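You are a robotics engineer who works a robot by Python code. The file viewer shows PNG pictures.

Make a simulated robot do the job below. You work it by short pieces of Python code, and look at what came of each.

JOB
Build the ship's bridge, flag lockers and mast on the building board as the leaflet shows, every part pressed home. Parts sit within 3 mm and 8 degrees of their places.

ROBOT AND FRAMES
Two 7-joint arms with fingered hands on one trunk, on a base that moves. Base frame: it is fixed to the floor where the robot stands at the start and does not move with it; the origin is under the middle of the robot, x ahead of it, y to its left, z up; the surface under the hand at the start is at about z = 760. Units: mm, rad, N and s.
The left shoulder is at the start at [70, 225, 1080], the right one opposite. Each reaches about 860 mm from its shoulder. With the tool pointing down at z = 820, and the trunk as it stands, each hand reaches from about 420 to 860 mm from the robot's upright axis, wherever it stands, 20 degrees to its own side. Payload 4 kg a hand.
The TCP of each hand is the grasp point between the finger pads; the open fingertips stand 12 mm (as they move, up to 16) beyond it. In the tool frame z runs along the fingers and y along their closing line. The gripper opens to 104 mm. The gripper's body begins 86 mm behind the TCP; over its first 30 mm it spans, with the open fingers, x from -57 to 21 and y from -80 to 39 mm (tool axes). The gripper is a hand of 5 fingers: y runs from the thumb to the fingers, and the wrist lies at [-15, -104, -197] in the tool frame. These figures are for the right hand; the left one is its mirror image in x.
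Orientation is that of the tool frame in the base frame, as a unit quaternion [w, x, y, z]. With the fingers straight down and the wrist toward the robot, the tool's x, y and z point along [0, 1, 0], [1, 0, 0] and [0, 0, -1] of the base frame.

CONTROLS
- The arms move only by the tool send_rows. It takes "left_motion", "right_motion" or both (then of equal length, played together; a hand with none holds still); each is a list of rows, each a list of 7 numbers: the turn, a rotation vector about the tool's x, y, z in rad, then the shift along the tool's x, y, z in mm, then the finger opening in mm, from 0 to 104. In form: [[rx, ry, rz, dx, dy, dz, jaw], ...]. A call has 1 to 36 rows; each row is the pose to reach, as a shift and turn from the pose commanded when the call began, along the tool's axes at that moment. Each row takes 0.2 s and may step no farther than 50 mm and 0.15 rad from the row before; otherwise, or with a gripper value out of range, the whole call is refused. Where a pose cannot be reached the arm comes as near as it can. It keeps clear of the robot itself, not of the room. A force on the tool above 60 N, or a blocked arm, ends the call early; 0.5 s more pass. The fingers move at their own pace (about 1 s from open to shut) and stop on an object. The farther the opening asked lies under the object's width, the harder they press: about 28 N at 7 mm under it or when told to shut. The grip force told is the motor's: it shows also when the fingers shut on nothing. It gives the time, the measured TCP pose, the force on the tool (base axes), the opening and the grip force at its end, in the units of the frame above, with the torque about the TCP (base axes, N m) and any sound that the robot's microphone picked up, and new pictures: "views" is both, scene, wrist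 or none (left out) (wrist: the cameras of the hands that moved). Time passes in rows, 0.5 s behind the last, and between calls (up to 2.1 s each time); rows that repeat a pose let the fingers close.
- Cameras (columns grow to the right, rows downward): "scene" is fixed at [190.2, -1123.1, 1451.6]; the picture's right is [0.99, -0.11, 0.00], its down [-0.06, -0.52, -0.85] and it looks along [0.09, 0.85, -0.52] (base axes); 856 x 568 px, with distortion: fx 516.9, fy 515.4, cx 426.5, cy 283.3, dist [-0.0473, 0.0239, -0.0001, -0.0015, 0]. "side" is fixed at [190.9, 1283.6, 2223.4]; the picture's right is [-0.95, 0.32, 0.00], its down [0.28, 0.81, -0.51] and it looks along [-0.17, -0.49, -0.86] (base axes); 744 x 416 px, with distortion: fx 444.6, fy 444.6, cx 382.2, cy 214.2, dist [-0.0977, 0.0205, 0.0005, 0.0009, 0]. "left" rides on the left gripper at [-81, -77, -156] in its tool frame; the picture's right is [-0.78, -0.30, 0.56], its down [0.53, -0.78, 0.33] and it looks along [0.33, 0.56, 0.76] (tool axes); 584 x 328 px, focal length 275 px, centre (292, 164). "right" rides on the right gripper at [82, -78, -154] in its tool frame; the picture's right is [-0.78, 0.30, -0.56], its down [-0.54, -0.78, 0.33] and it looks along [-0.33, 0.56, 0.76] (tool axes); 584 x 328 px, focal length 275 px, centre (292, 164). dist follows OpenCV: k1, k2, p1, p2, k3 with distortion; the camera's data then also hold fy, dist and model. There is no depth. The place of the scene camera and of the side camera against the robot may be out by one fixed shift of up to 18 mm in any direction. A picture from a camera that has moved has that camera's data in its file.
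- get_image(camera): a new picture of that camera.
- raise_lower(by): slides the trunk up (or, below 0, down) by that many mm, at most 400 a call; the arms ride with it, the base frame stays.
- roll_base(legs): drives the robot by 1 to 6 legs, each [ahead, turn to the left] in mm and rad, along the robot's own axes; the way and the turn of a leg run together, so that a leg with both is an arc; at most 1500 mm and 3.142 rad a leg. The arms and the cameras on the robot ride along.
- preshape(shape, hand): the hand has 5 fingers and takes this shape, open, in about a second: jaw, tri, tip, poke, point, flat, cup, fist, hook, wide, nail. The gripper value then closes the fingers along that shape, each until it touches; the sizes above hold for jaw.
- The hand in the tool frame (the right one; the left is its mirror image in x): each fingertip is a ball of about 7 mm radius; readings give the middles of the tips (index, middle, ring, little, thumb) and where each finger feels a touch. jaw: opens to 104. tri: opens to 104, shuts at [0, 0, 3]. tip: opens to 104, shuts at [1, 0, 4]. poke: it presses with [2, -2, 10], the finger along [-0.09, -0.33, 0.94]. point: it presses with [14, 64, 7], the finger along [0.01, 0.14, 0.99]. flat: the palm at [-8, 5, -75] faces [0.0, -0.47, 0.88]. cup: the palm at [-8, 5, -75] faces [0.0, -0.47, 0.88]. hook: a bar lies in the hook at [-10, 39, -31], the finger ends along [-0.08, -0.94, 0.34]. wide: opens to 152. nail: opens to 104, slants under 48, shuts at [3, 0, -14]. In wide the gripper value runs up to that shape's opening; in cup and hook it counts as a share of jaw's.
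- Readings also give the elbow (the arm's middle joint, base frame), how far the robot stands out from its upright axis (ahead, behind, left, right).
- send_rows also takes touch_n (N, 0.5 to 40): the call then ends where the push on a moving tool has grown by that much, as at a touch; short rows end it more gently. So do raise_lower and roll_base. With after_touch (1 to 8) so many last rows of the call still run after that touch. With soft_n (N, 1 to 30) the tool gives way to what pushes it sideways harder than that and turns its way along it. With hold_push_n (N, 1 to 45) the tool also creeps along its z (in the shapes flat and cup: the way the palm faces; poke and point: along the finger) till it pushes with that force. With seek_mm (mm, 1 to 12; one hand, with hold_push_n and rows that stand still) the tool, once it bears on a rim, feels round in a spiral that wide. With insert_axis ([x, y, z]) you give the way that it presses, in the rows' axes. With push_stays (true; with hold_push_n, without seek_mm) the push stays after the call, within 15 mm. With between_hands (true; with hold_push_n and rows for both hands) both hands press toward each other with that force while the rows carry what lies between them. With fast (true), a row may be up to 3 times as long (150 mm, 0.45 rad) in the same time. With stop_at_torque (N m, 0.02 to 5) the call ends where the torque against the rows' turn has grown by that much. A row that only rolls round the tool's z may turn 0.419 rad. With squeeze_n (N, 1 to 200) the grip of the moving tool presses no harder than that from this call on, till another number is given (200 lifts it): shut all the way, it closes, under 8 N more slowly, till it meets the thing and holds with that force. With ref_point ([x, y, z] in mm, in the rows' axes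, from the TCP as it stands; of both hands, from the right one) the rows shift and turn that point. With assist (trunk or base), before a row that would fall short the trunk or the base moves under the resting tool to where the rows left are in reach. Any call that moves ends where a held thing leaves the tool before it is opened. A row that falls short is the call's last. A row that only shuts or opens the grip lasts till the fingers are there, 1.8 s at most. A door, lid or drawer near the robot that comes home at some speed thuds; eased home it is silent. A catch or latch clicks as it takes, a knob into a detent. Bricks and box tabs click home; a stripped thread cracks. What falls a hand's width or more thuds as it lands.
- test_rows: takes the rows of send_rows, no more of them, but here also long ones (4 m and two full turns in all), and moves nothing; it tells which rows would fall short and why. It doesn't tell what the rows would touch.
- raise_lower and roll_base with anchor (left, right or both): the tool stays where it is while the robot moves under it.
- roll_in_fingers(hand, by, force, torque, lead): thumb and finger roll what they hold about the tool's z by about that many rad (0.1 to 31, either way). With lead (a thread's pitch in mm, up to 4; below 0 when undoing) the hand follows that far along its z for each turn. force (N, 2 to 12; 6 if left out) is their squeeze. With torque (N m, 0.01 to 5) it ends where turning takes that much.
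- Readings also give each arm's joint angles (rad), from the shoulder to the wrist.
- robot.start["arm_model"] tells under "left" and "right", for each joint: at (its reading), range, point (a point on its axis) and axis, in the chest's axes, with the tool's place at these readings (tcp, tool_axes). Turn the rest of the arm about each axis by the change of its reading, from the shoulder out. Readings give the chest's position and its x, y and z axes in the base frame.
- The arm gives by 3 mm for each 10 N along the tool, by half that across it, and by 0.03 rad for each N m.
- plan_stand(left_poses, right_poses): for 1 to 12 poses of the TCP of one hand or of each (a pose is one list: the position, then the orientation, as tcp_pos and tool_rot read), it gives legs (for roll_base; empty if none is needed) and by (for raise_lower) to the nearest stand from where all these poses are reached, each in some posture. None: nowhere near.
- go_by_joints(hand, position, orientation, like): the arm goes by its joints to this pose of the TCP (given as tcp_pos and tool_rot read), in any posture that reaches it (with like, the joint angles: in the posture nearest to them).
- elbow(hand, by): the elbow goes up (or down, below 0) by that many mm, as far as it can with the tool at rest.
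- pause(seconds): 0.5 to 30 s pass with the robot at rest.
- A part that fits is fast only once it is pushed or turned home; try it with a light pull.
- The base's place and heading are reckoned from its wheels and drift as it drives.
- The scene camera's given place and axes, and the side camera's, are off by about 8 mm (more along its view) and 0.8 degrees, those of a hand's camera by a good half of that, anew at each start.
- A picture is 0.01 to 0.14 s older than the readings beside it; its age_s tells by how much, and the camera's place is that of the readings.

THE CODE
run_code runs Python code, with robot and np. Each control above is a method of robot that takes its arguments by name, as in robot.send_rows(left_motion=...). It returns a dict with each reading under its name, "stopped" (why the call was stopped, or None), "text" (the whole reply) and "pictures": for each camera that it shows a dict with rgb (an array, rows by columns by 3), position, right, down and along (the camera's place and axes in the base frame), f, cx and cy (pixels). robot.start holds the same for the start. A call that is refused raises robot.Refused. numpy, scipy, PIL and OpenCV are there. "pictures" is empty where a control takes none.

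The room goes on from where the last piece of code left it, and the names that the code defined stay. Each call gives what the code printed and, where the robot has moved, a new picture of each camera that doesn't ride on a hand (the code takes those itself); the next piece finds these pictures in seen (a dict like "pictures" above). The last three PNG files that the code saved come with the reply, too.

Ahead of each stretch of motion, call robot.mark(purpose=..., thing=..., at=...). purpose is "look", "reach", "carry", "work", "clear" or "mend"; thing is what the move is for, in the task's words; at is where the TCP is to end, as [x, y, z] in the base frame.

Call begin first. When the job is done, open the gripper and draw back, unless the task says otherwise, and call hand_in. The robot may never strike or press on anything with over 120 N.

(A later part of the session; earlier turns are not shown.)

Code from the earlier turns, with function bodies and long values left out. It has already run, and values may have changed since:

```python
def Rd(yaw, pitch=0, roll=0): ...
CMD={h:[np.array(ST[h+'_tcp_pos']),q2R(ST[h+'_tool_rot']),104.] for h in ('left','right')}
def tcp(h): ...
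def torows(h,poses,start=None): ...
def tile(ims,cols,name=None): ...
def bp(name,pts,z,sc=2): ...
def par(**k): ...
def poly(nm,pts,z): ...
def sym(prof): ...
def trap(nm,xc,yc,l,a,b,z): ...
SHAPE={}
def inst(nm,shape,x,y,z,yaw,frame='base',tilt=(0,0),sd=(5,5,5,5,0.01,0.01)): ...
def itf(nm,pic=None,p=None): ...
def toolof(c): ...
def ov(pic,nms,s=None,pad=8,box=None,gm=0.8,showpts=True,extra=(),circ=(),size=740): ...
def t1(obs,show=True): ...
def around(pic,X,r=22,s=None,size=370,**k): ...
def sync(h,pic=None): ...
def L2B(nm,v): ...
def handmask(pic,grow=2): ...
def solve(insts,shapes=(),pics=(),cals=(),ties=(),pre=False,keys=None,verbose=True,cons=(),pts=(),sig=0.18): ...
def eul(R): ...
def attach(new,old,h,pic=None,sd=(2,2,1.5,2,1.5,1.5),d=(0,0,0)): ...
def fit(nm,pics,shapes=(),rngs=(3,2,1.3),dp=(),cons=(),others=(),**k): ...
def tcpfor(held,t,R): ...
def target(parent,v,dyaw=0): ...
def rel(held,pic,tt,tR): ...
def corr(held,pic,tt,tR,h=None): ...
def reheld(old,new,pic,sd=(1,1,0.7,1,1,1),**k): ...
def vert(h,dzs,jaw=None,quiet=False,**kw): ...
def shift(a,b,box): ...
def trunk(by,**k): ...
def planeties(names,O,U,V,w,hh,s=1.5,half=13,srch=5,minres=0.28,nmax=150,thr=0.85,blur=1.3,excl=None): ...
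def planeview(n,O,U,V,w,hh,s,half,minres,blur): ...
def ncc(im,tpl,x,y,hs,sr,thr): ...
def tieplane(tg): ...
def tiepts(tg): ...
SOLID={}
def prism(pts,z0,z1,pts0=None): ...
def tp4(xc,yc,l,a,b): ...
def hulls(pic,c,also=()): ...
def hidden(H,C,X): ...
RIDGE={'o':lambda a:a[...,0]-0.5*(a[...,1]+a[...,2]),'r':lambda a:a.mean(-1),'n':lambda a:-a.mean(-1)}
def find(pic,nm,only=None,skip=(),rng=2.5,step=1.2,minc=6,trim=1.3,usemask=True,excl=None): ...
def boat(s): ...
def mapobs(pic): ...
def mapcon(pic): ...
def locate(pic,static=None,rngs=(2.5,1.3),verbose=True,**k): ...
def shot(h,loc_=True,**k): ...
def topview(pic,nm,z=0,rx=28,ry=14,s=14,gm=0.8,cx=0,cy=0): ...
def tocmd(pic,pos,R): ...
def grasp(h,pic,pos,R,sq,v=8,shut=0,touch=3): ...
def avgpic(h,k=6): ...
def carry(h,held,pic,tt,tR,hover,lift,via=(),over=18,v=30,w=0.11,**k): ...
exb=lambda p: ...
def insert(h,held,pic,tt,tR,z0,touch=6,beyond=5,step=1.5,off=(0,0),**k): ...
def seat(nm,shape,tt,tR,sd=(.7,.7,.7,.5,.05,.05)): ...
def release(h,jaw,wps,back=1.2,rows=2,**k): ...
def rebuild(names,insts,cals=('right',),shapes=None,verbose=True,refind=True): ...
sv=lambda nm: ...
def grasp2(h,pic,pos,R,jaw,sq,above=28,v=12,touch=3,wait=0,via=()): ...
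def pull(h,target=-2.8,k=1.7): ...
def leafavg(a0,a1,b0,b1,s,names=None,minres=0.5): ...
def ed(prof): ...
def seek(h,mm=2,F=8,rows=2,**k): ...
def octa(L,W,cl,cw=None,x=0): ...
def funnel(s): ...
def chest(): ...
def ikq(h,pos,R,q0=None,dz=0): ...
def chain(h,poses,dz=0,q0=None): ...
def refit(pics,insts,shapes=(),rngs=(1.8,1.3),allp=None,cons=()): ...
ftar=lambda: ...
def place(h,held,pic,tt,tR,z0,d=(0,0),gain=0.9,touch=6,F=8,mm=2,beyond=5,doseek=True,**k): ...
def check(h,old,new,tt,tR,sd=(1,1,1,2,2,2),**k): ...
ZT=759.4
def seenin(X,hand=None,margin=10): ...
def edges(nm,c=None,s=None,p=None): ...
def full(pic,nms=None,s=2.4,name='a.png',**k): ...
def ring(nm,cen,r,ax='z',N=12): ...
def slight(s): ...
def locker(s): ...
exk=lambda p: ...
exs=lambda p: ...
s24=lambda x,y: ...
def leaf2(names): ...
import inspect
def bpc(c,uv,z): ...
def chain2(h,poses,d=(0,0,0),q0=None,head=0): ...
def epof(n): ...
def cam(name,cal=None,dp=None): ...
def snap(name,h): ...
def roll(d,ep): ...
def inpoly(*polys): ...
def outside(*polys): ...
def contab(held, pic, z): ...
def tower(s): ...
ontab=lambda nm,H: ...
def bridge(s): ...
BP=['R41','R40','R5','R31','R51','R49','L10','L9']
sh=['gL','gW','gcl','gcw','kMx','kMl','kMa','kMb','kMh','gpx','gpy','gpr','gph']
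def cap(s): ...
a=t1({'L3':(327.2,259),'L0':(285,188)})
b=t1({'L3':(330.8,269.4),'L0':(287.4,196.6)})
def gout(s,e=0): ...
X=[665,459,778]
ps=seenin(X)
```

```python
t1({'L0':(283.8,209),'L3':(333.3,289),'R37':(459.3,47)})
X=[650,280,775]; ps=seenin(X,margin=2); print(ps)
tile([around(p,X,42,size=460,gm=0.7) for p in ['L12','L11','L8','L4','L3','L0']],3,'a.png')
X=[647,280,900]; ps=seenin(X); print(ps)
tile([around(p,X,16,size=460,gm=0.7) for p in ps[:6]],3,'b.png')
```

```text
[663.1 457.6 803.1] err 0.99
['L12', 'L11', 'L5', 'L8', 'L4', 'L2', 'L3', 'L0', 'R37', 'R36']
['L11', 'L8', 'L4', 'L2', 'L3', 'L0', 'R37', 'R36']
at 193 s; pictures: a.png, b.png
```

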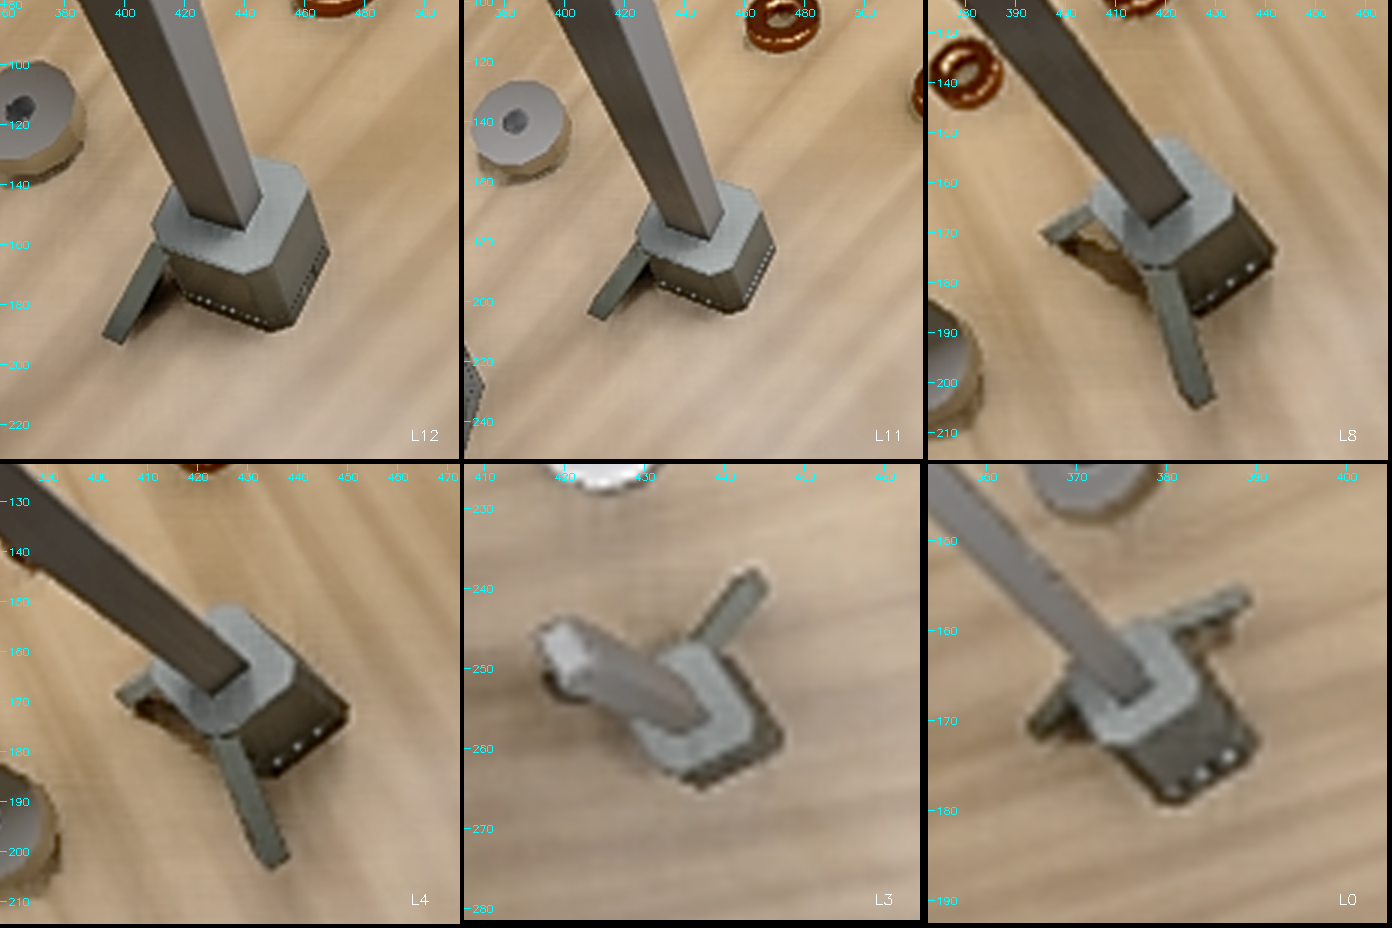

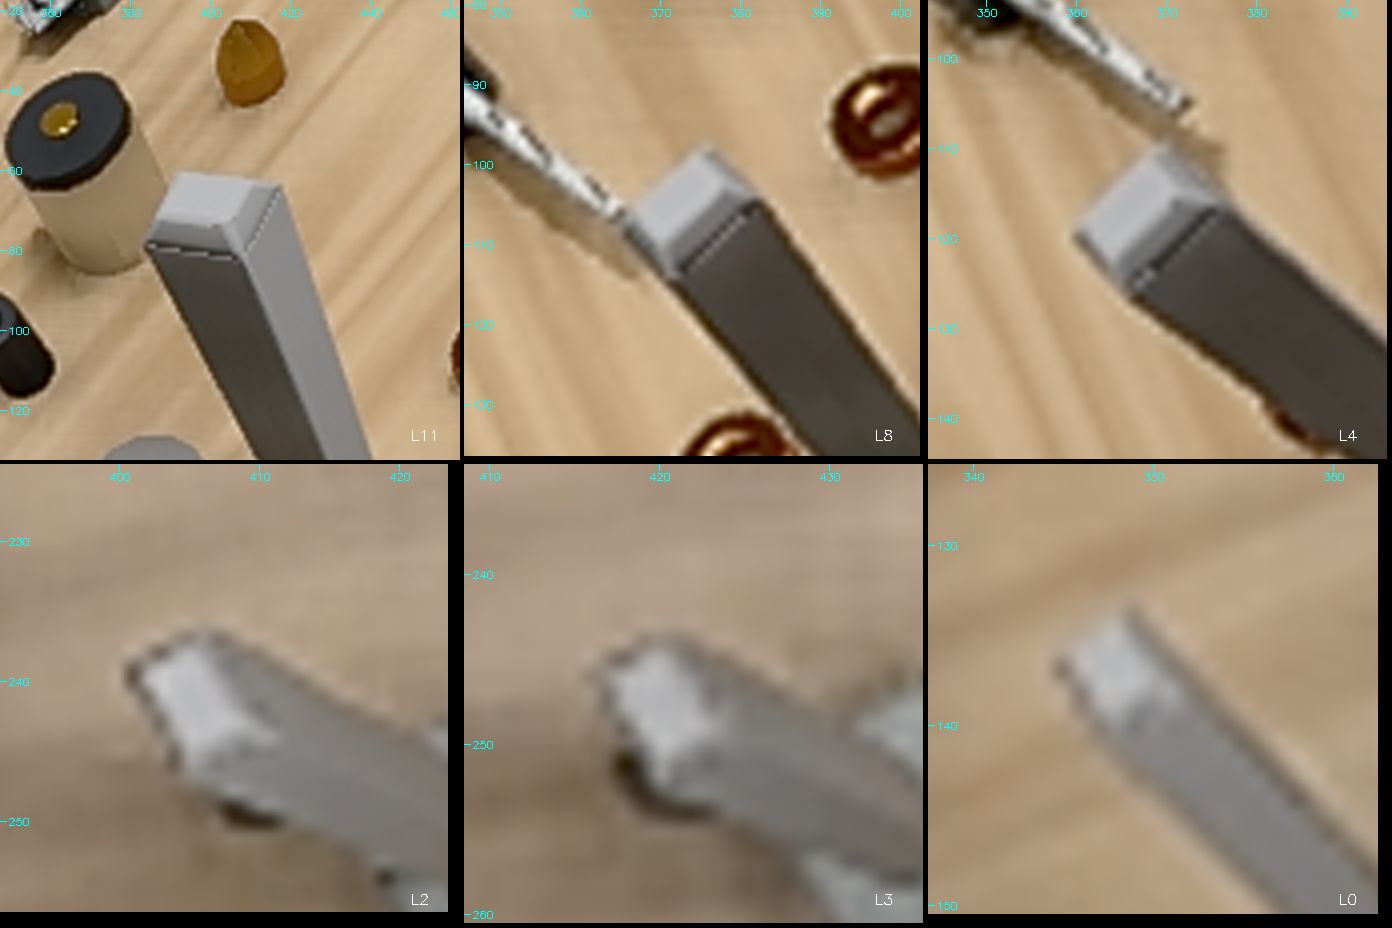

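```python
a=t1({'L11':(442,179),'L8':(423.5,163)}) ; b=t1({'L11':(428,175),'L8':(417,169)}); a=t1({'L11':(448.5,179),'L8':(424.3,163.3)}); b=t1({'L11':(435,175),'L8':(417,169)})
s1=t1({'L11':(410,205),'L8':(426.5,204)}); s2=t1({'L3':(444,238.8),'L8':(396.3,171)})
tp=[t1({'L11':u,'L8':v}) for u,v in [((387.5,72),(371,110)),((406,73.5),(379,103)),((411.5,62.5),(375.5,98.3)),((393,60.3),(367,106))]]
ctr=np.mean(tp,0); aft=(s1+s2)/2-ctr; yaw=np.degrees(np.arctan2(-aft[1],-aft[0])); print(ctr,yaw)
par(mL=24,mW=20,mc=3,mH=(23,2),pL=10.5,pW=7.5,pH=(120,3),qH=(3,1),qd=(1.2,.5),mBe=(0,1),stx=-26,sty=21,stw=(4.5,1))
def mast(s):
    O=octa(s['mL'],s['mW'],s['mc']); B=octa(s['mL']+2*s['mBe'],s['mW']+2*s['mBe'],s['mc']); P=tp4(0,0,s['pL'],s['pW'],s['pW']); Q=tp4(0,0,s['pL']-2*s['qd'],s['pW']-2*s['qd'],s['pW']-2*s['qd'])
    return {**poly('t',O,0),**poly('f',B,-s['mH']),**poly('p',P,0),**poly('Q',Q,s['pH']+s['qH']),**{f'v{i}':(np.r_[P[i],0],np.r_[P[i],s['pH']]) for i in range(4)},**poly('_u',P,s['pH']),
       '_a':(np.array([-s['mL']/2+1,s['mW']/2-1,-2]),np.array([s['stx'],s['sty'],-s['mH']+1])),'_b':(np.array([-s['mL']/2+1,-s['mW']/2+1,-2]),np.array([s['stx'],-s['sty'],-s['mH']+1]))}
SHAPE['mast']=mast
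SOLID['mast']=lambda s:[prism(octa(s['mL'],s['mW'],s['mc']),-s['mH'],0),np.r_[prism(tp4(0,0,s['pL'],s['pW'],s['pW']),0,s['pH']),[(x,y,s['pH']+s['qH']) for x,y in tp4(0,0,s['pL']-2*s['qd'],s['pW']-2*s['qd'],s['pW']-2*s['qd'])]]]
inst('mast0','mast',ctr[0],ctr[1],ZT+23,yaw,sd=(5,5,5,5,.3,.3))
MP=['L12','L11','L8','L4','L5','L3','L2','L0']
msh=['mL','mW','mc','mH','pL','pW','pH','qd','mBe']
fit('mast0',MP,msh,rngs=(4,3,2,1.3),cons=[ontab('mast0','mH')],minc=4)
t,R=itf('mast0'); print(R.T@(s1-t),R.T@(s2-t))
tile([ov(p,['mast0'],size=660,gm=0.7) for p in ['L12','L11','L8','L3']],2,'a.png')
```

```text
[643.9 287.8 803.1] err 0.21
[651.3 289.4 805.2] err 0.23
[643.2 283.9 791.7] err 0.07
[651.  284.8 793.1] err 0.2
[665.1 306.2 760.7] err 0.69
[667.8 258.8 756.6] err 0.32
[649.5 283.9 907.2] err 0.23
[643.6 283.1 906.5] err 0.18
[643.3 279.7 907.5] err 0.04
[649.7 279.7 907.3] err 0.13
[646.5 281.6 907.1] -177.3610222368454
i mast0 [647.1, 281.6, 779.8, -177.74, 0.03, -0.08] sd [0.01, 0.02, 0.08, 0.13, 0.01, 0.02]
mL=22.0(0.0) mW=22.0(0.1) mc=3.7(0.0) mH=19.9(0.2) pL=8.8(0.0) pW=6.9(0.0) pH=122.3(0.1) qd=0.1(0.0) mBe=-0.1(0.0) 
rms {'L12:mast0': 0.13, 'L11:mast0': 0.1, 'L8:mast0': 0.16, 'L4:mast0': 0.17, 'L5:mast0': 0.18, 'L3:mast0': 0.21, 'L2:mast0': 0.34, 'L0:mast0': 0.12}
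[-19.  -23.9 -19.1] [-19.7  23.6 -23.2]
at 193 s; pictures: a.png
```

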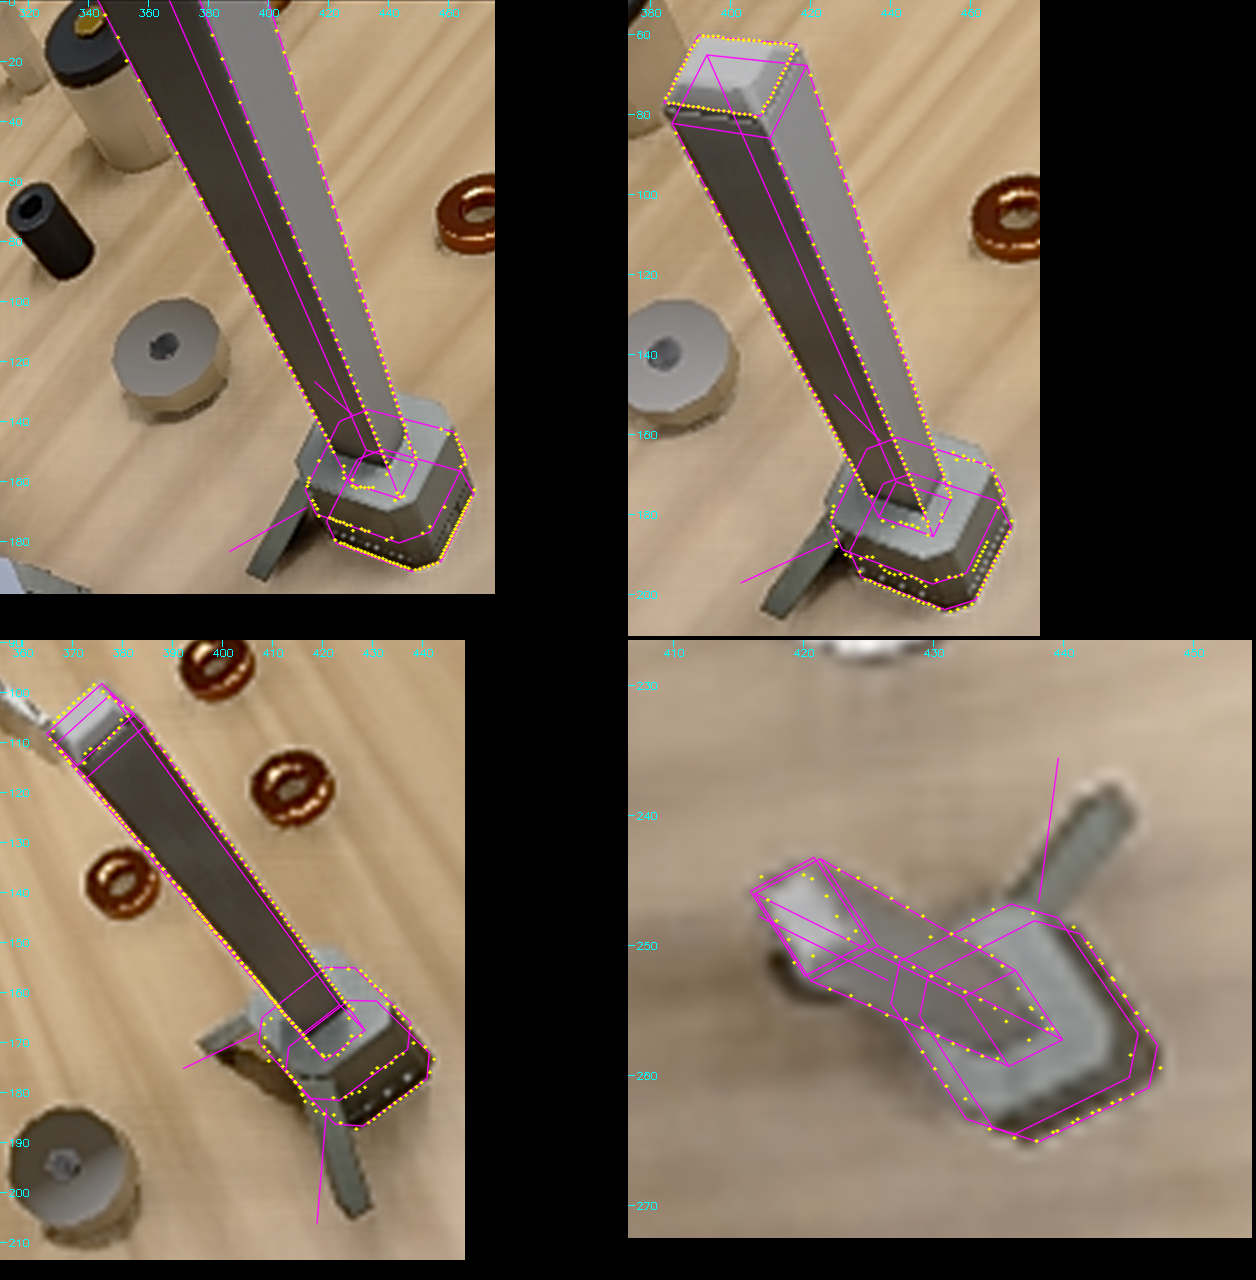

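```python
par(mL=20,mW=20,mc=3.5,mH=(33.5,2),pL=8.9,pW=6.9,pH=(112,3),qH=(2.3,1),qd=(1.3,.3),mBe=(1,1),stx=-19.5,sty=23.7)
inst('mast0','mast',647.1,281.6,ZT+33.5,-177.7,sd=(5,5,5,5,.3,.3))
fit('mast0',MP,msh,rngs=(2,1.5,1.1),cons=[ontab('mast0','mH')],minc=4)
tile([ov(p,['mast0'],size=660,gm=0.7) for p in ['L12','L11','L8']],3,'a.png')
for nm,X,r_ in [('b.png',[858,87,775],30),('c.png',[797,135,775],28)]:
    ps=seenin(X); print(ps); tile([around(p,X,r_,size=345,gm=0.7) for p in ps[:12]],4,nm)
```

```text
i mast0 [647.09, 281.57, 793.51, -178.05, 0.09, 0.02] sd [0.01, 0.02, 0.05, 0.12, 0.01, 0.02]
mL=19.8(0.0) mW=19.9(0.0) mc=3.0(0.0) mH=33.3(0.1) pL=8.8(0.0) pW=6.8(0.0) pH=111.2(0.1) qd=1.1(0.0) mBe=1.0(0.0) 
rms {'L12:mast0': 0.17, 'L11:mast0': 0.12, 'L8:mast0': 0.12, 'L4:mast0': 0.15, 'L5:mast0': 0.11, 'L3:mast0': 0.12, 'L2:mast0': 0.11, 'L0:mast0': 0.12}
['L7', 'L6', 'L5', 'L2', 'L3', 'R8', 'R1', 'L0', 'R7b', 'R0', 'R6']
['R48', 'R47', 'L6', 'L5', 'L2', 'R43', 'R42', 'L3', 'L0', 'R0', 'R37', 'R6']
at 193 s; pictures: a.png, b.png, c.png
```

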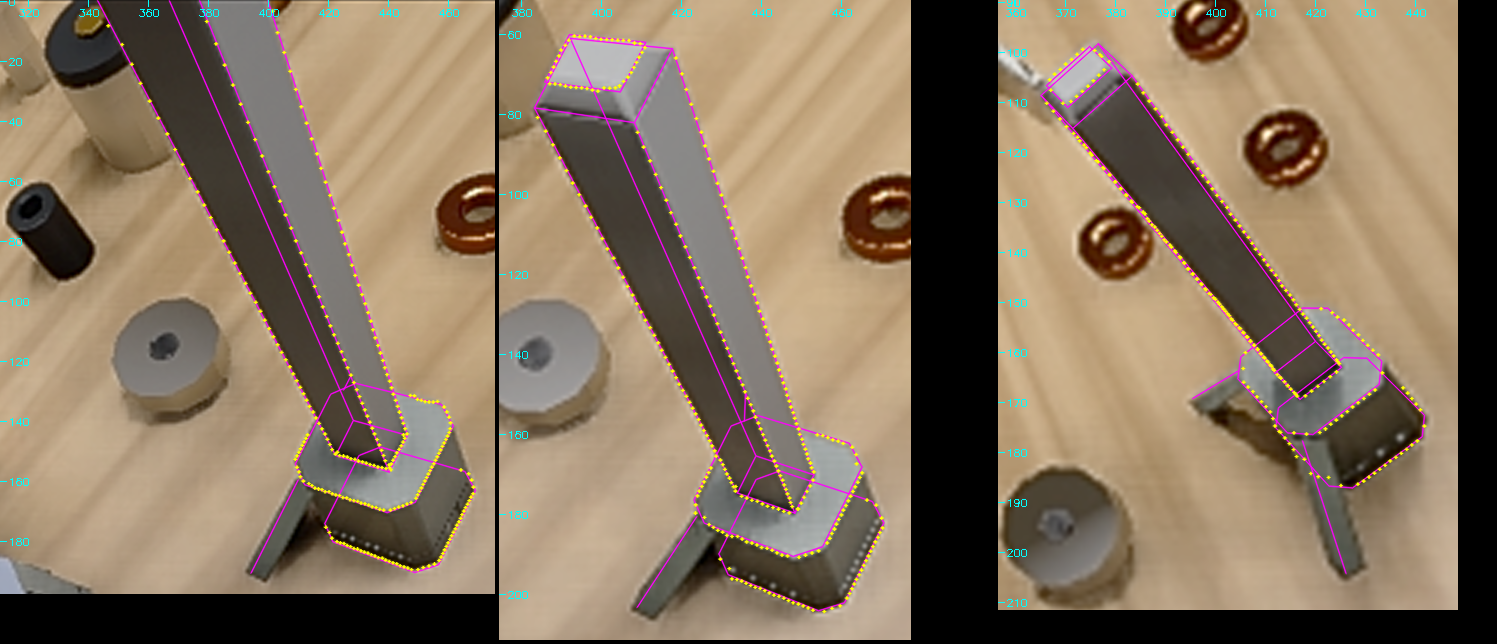

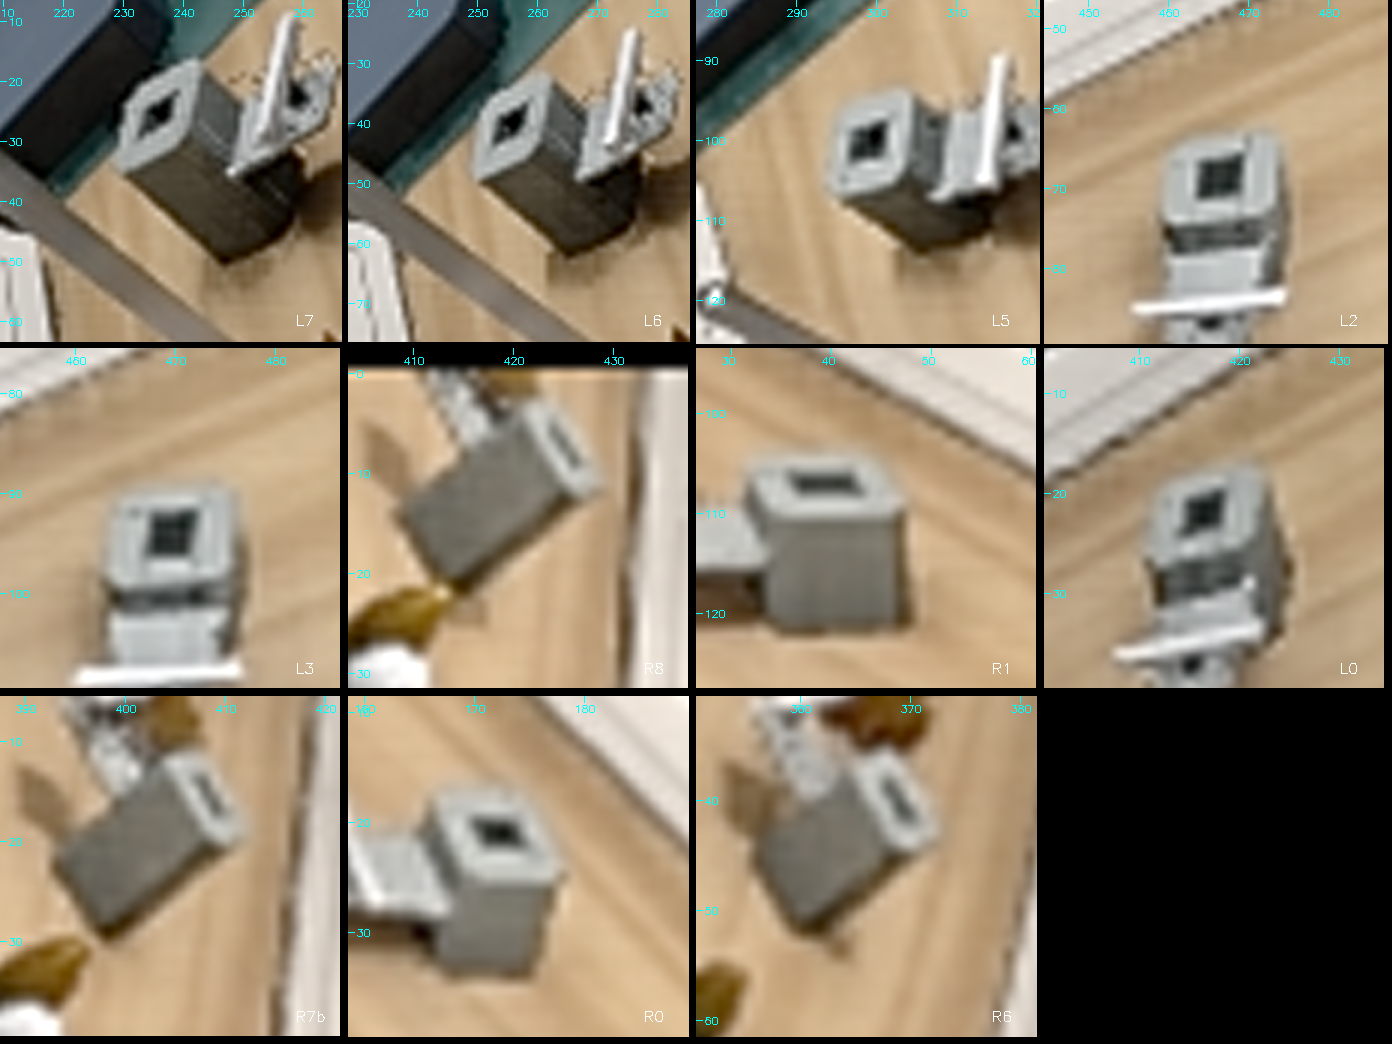

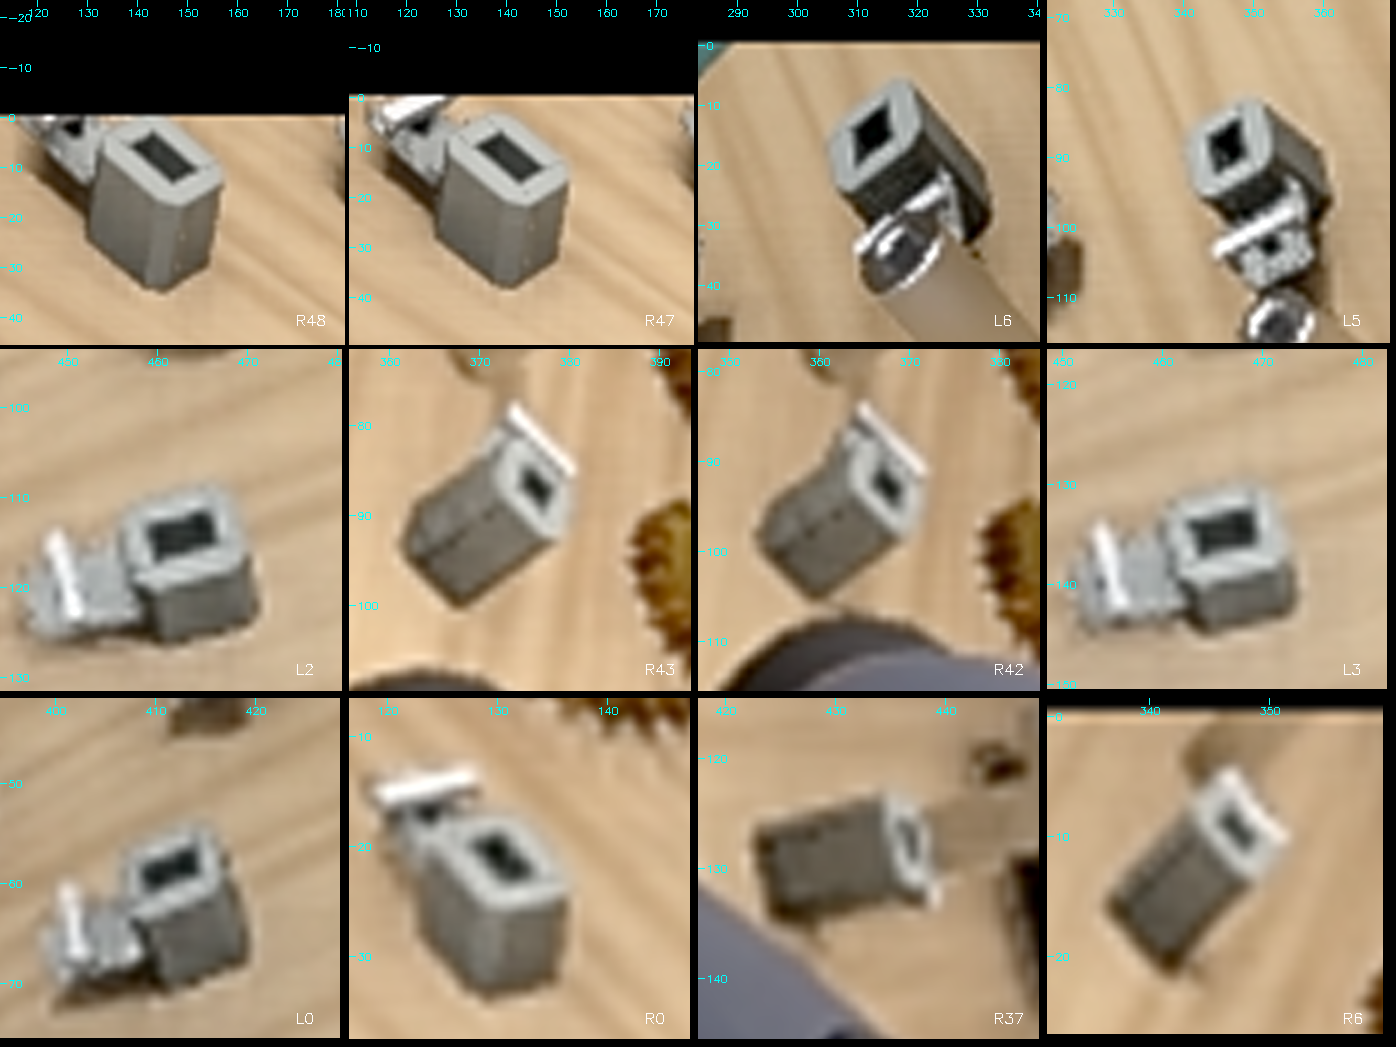

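```python
A=t1({'L7':(235,25),'L5':(298.7,100.3),'L3':(469.5,94.3),'R1':(39.5,107)}); Ar=[t1({'L6':(276,25),'L5':(315.3,90),'L2':(474.3,83.5)}),t1({'L6':(272.3,43.5),'L5':(313.8,104.3),'L2':(456,84.8)})]
B=t1({'R47':(140.5,12),'L5':(346,88.3),'L3':(466.3,134.5)}); Br=[t1({'L5':(356.5,97),'L3':(453.8,134.3),'R0':(127.8,13.5)}),t1({'L5':(345,103),'L3':(456,142),'R0':(119,15.3)})]
hd=lambda v:np.degrees(np.arctan2(v[1],v[0]))
yA=hd(np.mean(Ar,0)-A); yB=hd(np.mean(Br,0)-B); print(yA,yB,np.linalg.norm((np.mean(Ar,0)-A)[:2]),np.linalg.norm((np.mean(Br,0)-B)[:2]))
def hub(P,extra=None):
    def f(s):
        O=octa(s[P+'L'],s[P+'W'],s[P+'c']); e=s[P+'e']; B=octa(s[P+'L']+2*e,s[P+'W']+2*e,s[P+'c'])
        o={**poly('t',O,0),**poly('f',B,-s[P+'H']),**poly('h',tp4(0,0,s['hL'],s['hW'],s['hW']),0),**{f's{i}':(np.r_[O[i],0],np.r_[B[i],-s[P+'H']]) for i in range(8)}}
        if extra: o.update(extra(s))
        return o
    return f,(lambda s:[prism(octa(s[P+'L'],s[P+'W'],s[P+'c']),-s[P+'H'],0,octa(s[P+'L']+2*s[P+'e'],s[P+'W']+2*s[P+'e'],s[P+'c']))])
def radar(P): return lambda s:{'rb':(np.array([s[P+'rx'],-s[P+'ry'],s[P+'rz']]),np.array([s[P+'rx'],s[P+'ry'],s[P+'rz']]))}
par(hL=(9.6,.5),hW=(7.6,.5))
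for P,X,Xr,y,nm in [('A',A,Ar,yA,'colA'),('B',B,Br,yB,'colB')]:
    m=np.mean(Xr,0)-X
    par(**{P+'L':19.,P+'W':17.,P+'c':(2.8,.7),P+'H':(X[2]-ZT,2),P+'e':(0.3,.7),P+'rx':float(np.linalg.norm(m[:2])),P+'rz':float(m[2]),P+'ry':float(np.linalg.norm(Xr[0]-Xr[1])/2)})
    SHAPE[nm],so=hub(P,radar(P)); SOLID[nm]=(lambda P,so:lambda s:so(s)+[prism(tp4(s[P+'L']/2+(s[P+'rx']+5-s[P+'L']/2)/2,0,s[P+'rx']+5-s[P+'L']/2,15,15),s[P+'rz']-14,s[P+'rz']-7)])(P,so)
    inst(nm+'0',nm,*X,y,sd=(5,5,5,5,.01,.01))
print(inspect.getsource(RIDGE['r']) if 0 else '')
AP=['L7','L6','L5','L2','L3','R8','R1','L0','R7b','R0','R6']; BP2=['R48','R47','L6','L5','L2','R43','R42','L3','L0','R0','R37','R6']
for P,nm,ps in [('A','colA0',AP),('B','colB0',BP2)]:
    fit(nm,ps,[P+x for x in ('L','W','c','H','e')]+['hL','hW'],rngs=(2,1.5,1.1),cons=[ontab(nm,P+'H')],skip=['r'],trim=0.8)
    tile([ov(p,[nm],size=340,gm=0.7,pad=5) for p in ps[:8]],4,'a.png' if P=='A' else 'b.png')
```

```text
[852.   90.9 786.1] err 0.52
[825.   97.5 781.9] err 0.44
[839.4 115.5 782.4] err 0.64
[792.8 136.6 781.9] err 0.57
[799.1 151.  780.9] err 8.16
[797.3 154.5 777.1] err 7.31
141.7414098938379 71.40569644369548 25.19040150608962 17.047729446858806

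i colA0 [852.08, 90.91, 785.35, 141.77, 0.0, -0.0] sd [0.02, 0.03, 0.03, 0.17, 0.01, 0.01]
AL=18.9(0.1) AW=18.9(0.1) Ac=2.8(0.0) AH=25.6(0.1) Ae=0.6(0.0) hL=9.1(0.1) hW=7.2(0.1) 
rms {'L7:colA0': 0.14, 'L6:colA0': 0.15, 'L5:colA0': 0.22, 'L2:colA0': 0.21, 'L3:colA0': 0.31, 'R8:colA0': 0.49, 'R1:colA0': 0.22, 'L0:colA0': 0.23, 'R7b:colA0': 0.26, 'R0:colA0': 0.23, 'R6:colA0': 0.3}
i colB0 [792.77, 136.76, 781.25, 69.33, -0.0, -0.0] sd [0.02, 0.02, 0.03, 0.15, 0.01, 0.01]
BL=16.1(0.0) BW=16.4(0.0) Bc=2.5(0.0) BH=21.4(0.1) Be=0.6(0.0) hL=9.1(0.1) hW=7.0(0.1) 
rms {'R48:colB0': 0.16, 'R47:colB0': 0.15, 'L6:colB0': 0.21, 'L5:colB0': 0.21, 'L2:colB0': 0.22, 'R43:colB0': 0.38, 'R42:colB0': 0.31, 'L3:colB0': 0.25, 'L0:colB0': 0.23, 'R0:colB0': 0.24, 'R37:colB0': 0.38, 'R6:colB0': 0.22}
at 193 s; pictures: a.png, b.png
```

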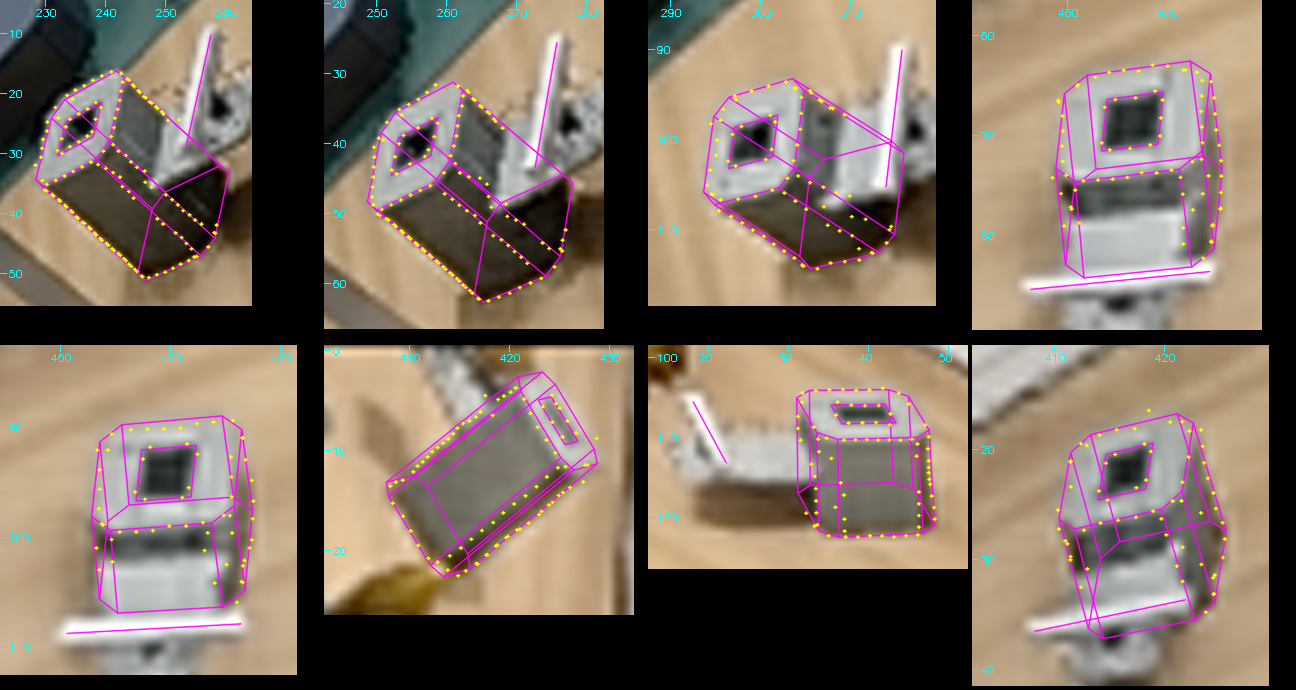

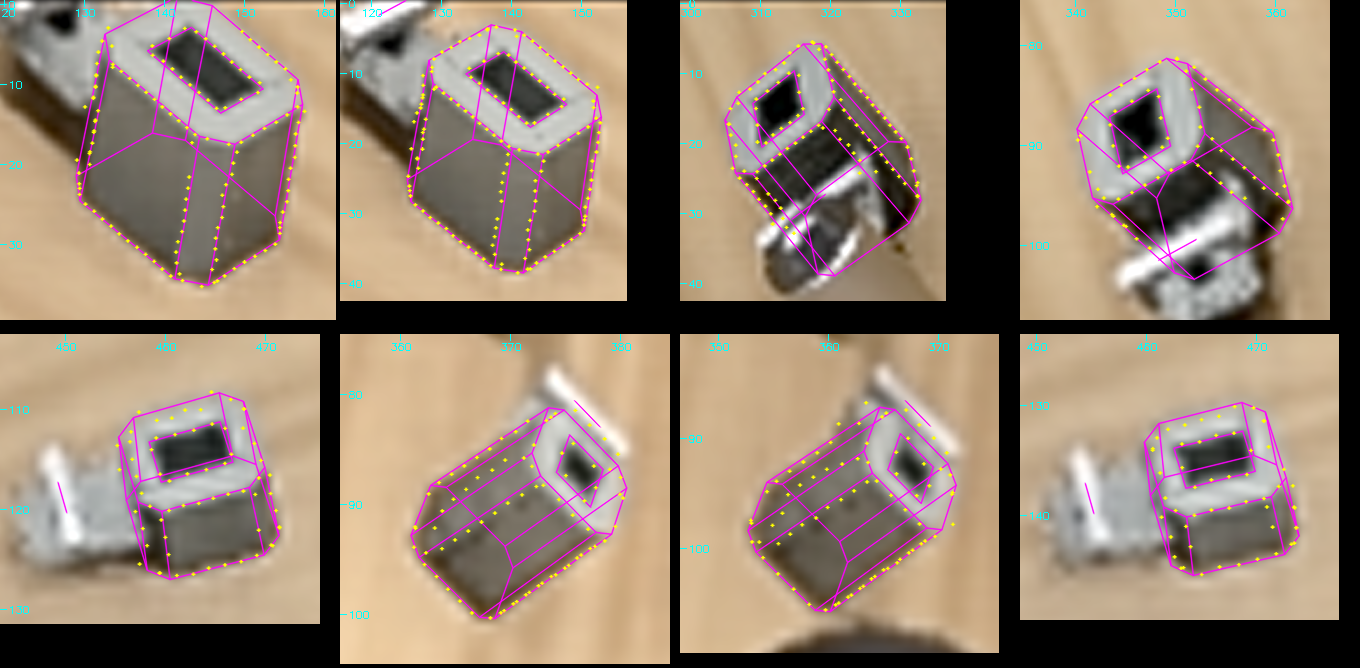

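```python
for nm,X,r_ in [('a.png',[540,-385,770],30),('b.png',[657.3,126.7,770],26),('c.png',[785,-160,768],26)]:
    ps=seenin(X); print(ps); tile([around(p,X,r_,size=345,gm=0.7) for p in ps[:8]],4,nm)
```

```text
['R8', 'R32', 'R7b', 'R31', 'R6', 'R35', 'R34', 'R51', 'R33', 'R49', 'R39', 'R38', 'L10', 'L9']
['R11', 'R12', 'R13', 'R10', 'R9', 'R48', 'R47', 'R14', 'R15', 'L14', 'L2', 'R43', 'L8', 'L4', 'R42', 'L3', 'L0', 'R0', 'R37', 'R36']
['R17', 'R18', 'R16', 'R45', 'R44', 'R30', 'R29', 'R43', 'R42', 'R35', 'R34', 'R33', 'R51', 'R49', 'L14', 'R39', 'R21', 'R38', 'L13', 'R19', 'R8', 'R2', 'R7b', 'R1', 'L8', 'L4', 'R0']
at 193 s; pictures: a.png, b.png, c.png
```

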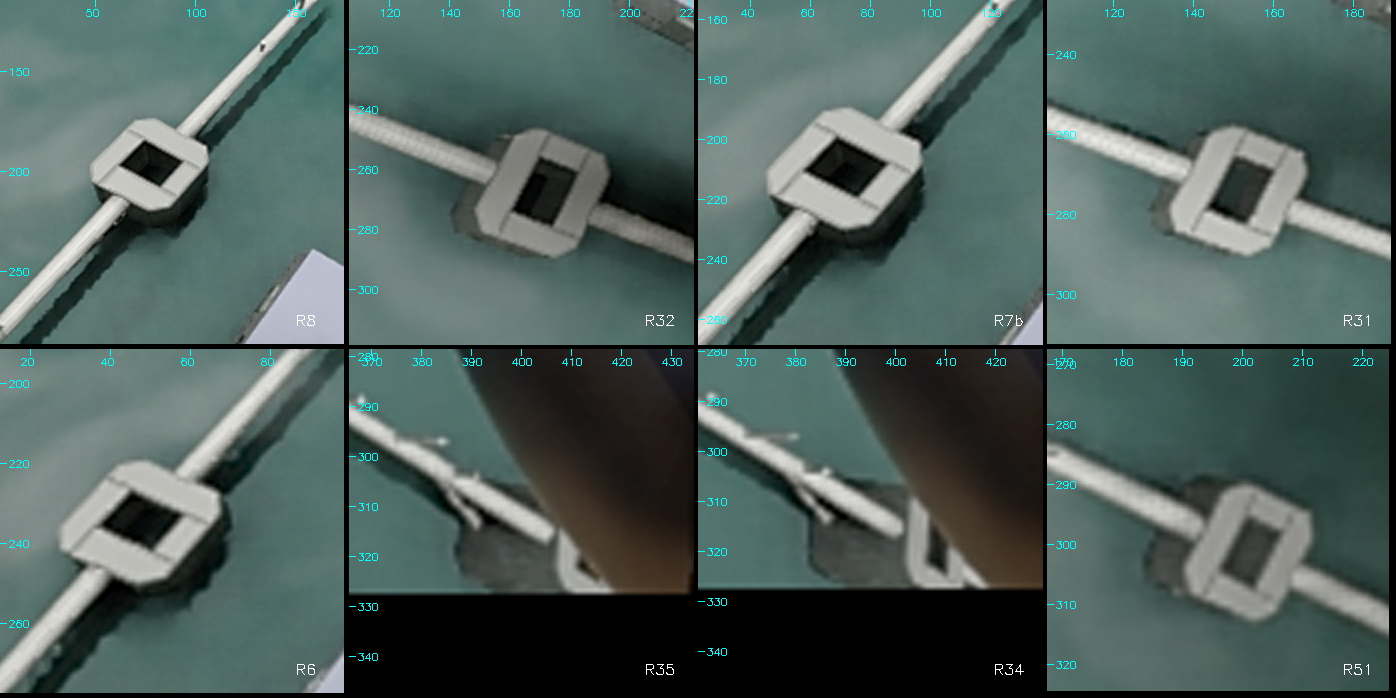

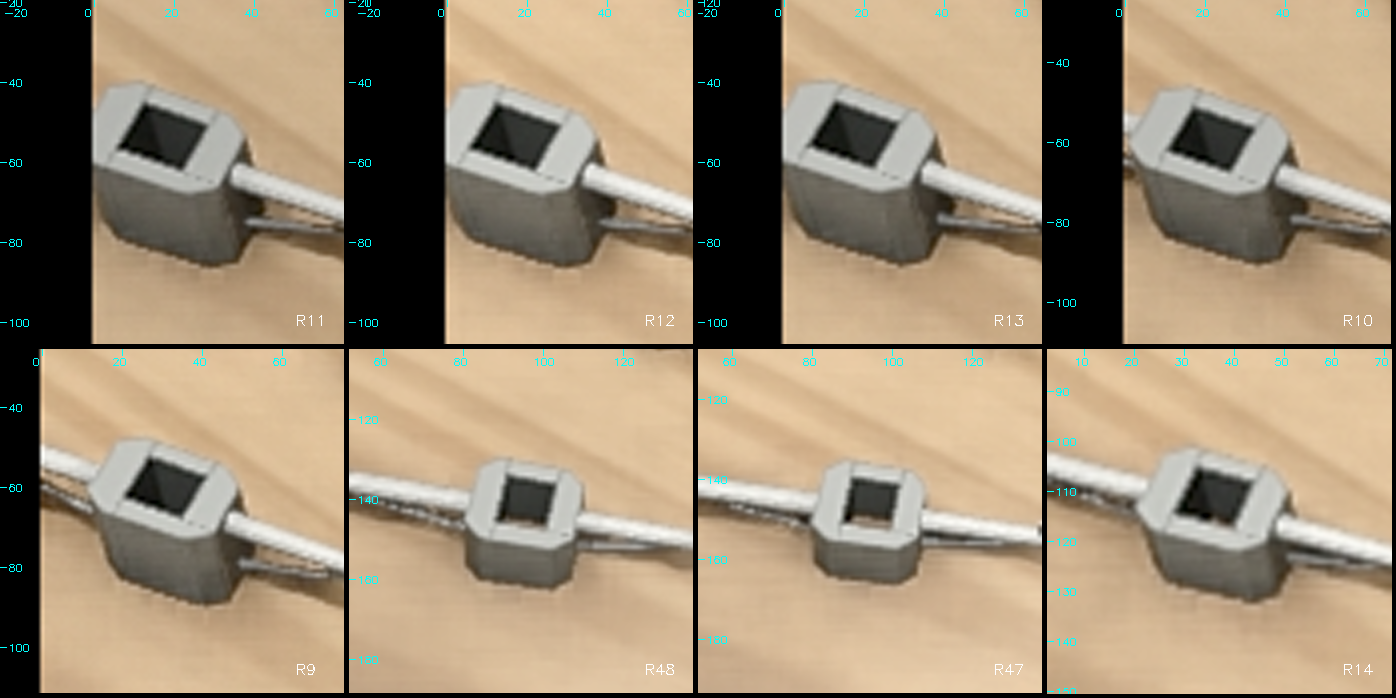

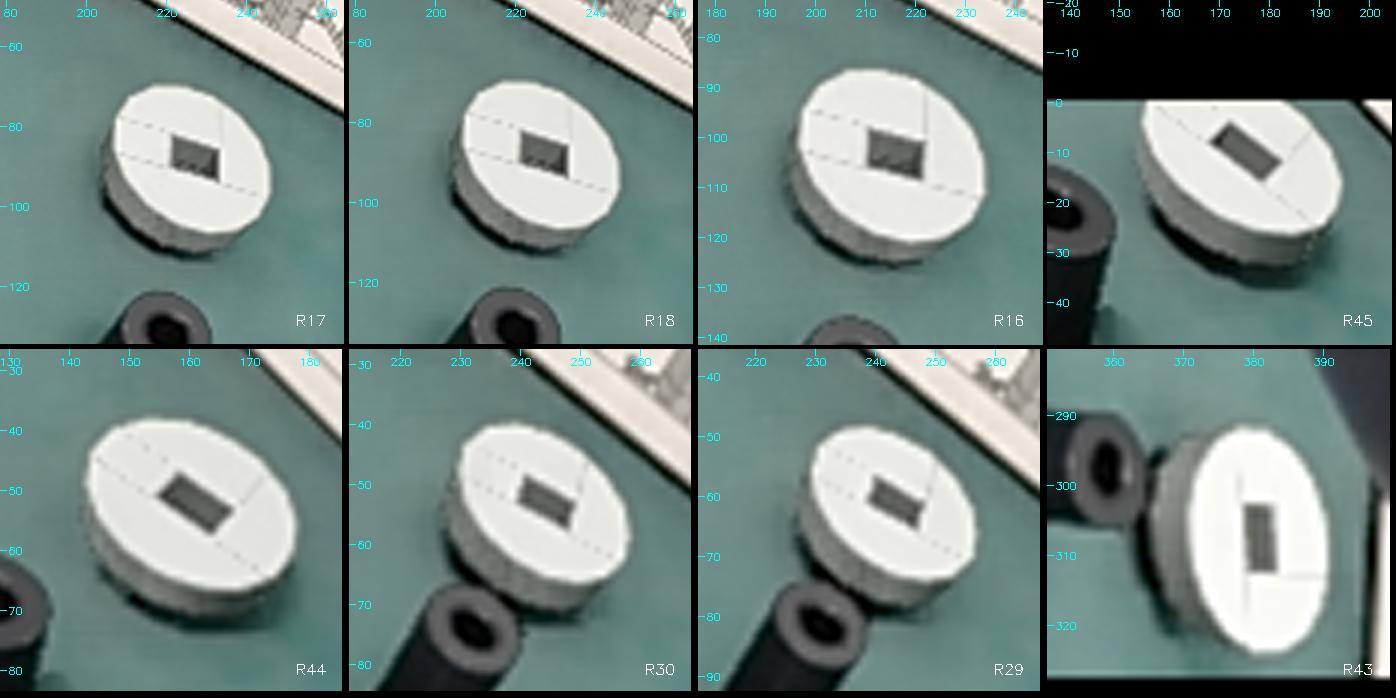

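```python
Y=t1({'R8':(77.5,195.5),'R32':(171,267.5),'R51':(201.3,301.3),'R6':(47.5,235)})
Z=t1({'R9':(31,59.5),'R48':(95.5,140),'R14':(36.3,110.3)})
D=t1({'R17':(227,87.5),'R44':(161,52),'R43':(381,307.5),'R30':(244.3,53)})
ya=bp('R32',[(2*110,2*243),(2*218,2*285)],Y[2]-2); yY=hd(ya[0]-ya[1])-90
za=bp('R48',[(2*54,2*137),(2*135,2*149)],Z[2]-2); yZ=hd(za[0]-za[1])-90
da=bp('R43',[(2*381,2*303),(2*381.3,2*312)],D[2]); yD=hd(da[0]-da[1]); print(yY,yZ,yD)
def arms(P): return lambda s:{'da':('cyl',(0,s[P+'W']/2+2,s[P+'az']),(0,s[P+'a1'],s[P+'az']),s[P+'ar']),'db':('cyl',(0,-s[P+'W']/2-2,s[P+'az']),(0,-s[P+'a1'],s[P+'az']),s[P+'ar'])}
for P,X,y,nm,L in [('Y',Y,yY,'yardL',17.5),('Z',Z,yZ,'yardS',15.)]:
    par(**{P+'L':L,P+'W':L,P+'c':(2.7,.7),P+'H':(X[2]-ZT,2),P+'e':(0.6,.5),P+'az':(-2.5,1.5),P+'a1':45. if P=='Y' else 35.,P+'ar':(1.6,.5)})
    SHAPE[nm],SOLID[nm]=hub(P,arms(P)); inst(nm+'0',nm,*X,y,sd=(5,5,5,5,.01,.01))
YP=['R8','R32','R7b','R31','R6','R51','R33','R49','R39','R38','L10','L9']; ZP=['R11','R10','R9','R48','R47','R14','R15','L14','L2','R43','L8','L4']
for P,nm,ps in [('Y','yardL0',YP),('Z','yardS0',ZP)]:
    fit(nm,ps,[P+x for x in ('L','W','c','H','e','az','ar')],rngs=(2.5,1.5,1.1),cons=[ontab(nm,P+'H')],trim=0.8)
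tile([ov(p,['yardL0'],size=450,gm=0.7,pad=5) for p in ['R8','R32','L10']]+[ov(p,['yardS0'],size=450,gm=0.7,pad=5) for p in ['R9','R48','L4']],3,'a.png')
par(Dr=14.5,DH=(D[2]-ZT,2),Dt=(7,2),Dr0=(10,3))
def disc(s): return {**ring('t',(0,0,0),s['Dr'],N=16),**ring('f',(0,0,-s['Dt']),s['Dr'],N=16),**poly('h',tp4(0,0,s['hL'],s['hW'],s['hW']),0)}
SHAPE['disc']=disc; SOLID['disc']=lambda s:[prism([(s['Dr']*np.cos(t),s['Dr']*np.sin(t)) for t in np.arange(16)*np.pi/8],-s['Dt'],0)]
inst('disc0','disc',*D,yD); DPs=['R17','R18','R16','R44','R30','R29','R43','R42','R35','R34','R51','L14','L13']
fit('disc0',DPs,['Dr','Dt'],rngs=(2.5,1.5,1.1),trim=0.6)
tile([ov(p,['disc0'],size=340,gm=0.7,pad=7) for p in ['R17','R44','R43','L14','R35','R2','L8','L10']],4,'b.png')
ims=[]
for X in ([757,-346,770],[810.3,-6.4,770]):
    ps=seenin(X); print(ps); ims+=[around(p,X,18,size=345,gm=0.7) for p in ps[:6]]
tile(ims,4,'c.png')
```

```text
[ 536.8 -386.9  783. ] err 1.28
[658.3 127.2 778.7] err 0.23
[ 786.7 -161.4  773.3] err 0.13
-12.95360417373891 11.258374968270957 88.20824224994323
i yardL0 [537.12, -387.01, 783.27, -13.01, 0.01, -0.0] sd [0.01, 0.01, 0.03, 0.02, 0.01, 0.01]
YL=17.7(0.0) YW=17.6(0.0) Yc=2.8(0.0) YH=23.9(0.1) Ye=0.6(0.0) Yaz=-3.4(0.1) Yar=1.7(0.0) 
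rms {'R8:yardL0': 0.46, 'R32:yardL0': 0.36, 'R7b:yardL0': 0.22, 'R31:yardL0': 0.25, 'R6:yardL0': 0.23, 'R51:yardL0': 0.2, 'R33:yardL0': 0.18, 'R49:yardL0': 0.11, 'R39:yardL0': 0.15, 'R38:yardL0': 0.15, 'L10:yardL0': 0.24, 'L9:yardL0': 0.26}
i yardS0 [657.16, 126.58, 779.32, 9.51, -0.0, 0.0] sd [0.01, 0.01, 0.03, 0.03, 0.01, 0.01]
ZL=15.0(0.0) ZW=15.4(0.0) Zc=2.7(0.0) ZH=19.4(0.1) Ze=0.6(0.0) Zaz=-3.3(0.0) Zar=1.4(0.0) 
rms {'R11:yardS0': 0.34, 'R10:yardS0': 0.16, 'R9:yardS0': 0.2, 'R48:yardS0': 0.19, 'R47:yardS0': 0.2, 'R14:yardS0': 0.18, 'R15:yardS0': 0.17, 'L14:yardS0': 0.21, 'L2:yardS0': 0.24, 'R43:yardS0': 0.22, 'L8:yardS0': 0.23, 'L4:yardS0': 0.25}
i disc0 [786.44, -161.52, 773.45, 91.47, 0.0, -0.01] sd [0.03, 0.01, 0.03, 0.21, 0.01, 0.01]
Dr=14.9(0.0) Dt=7.3(0.0) 
rms {'R17:disc0': 0.34, 'R18:disc0': 0.11, 'R16:disc0': 0.11, 'R44:disc0': 0.12, 'R30:disc0': 0.13, 'R29:disc0': 0.12, 'R43:disc0': 0.13, 'R42:disc0': 0.13, 'R35:disc0': 0.15, 'R34:disc0': 0.14, 'R51:disc0': 0.12, 'L14:disc0': 0.12, 'L13:disc0': 0.12}
['R37', 'R36', 'R31', 'R44', 'R50', 'R5', 'R49', 'R51', 'R20', 'R19', 'R1', 'R0', 'L4']
['R25', 'R23', 'R24', 'R27', 'R28', 'R26', 'R22', 'R21', 'R11', 'R12', 'R13', 'R10', 'R9', 'R48', 'R47', 'R14', 'R15', 'L2', 'L3', 'R8', 'L5', 'R7b', 'R1', 'L8', 'L4', 'R6', 'R0']
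at 193 s; pictures: a.png, b.png, c.png
```

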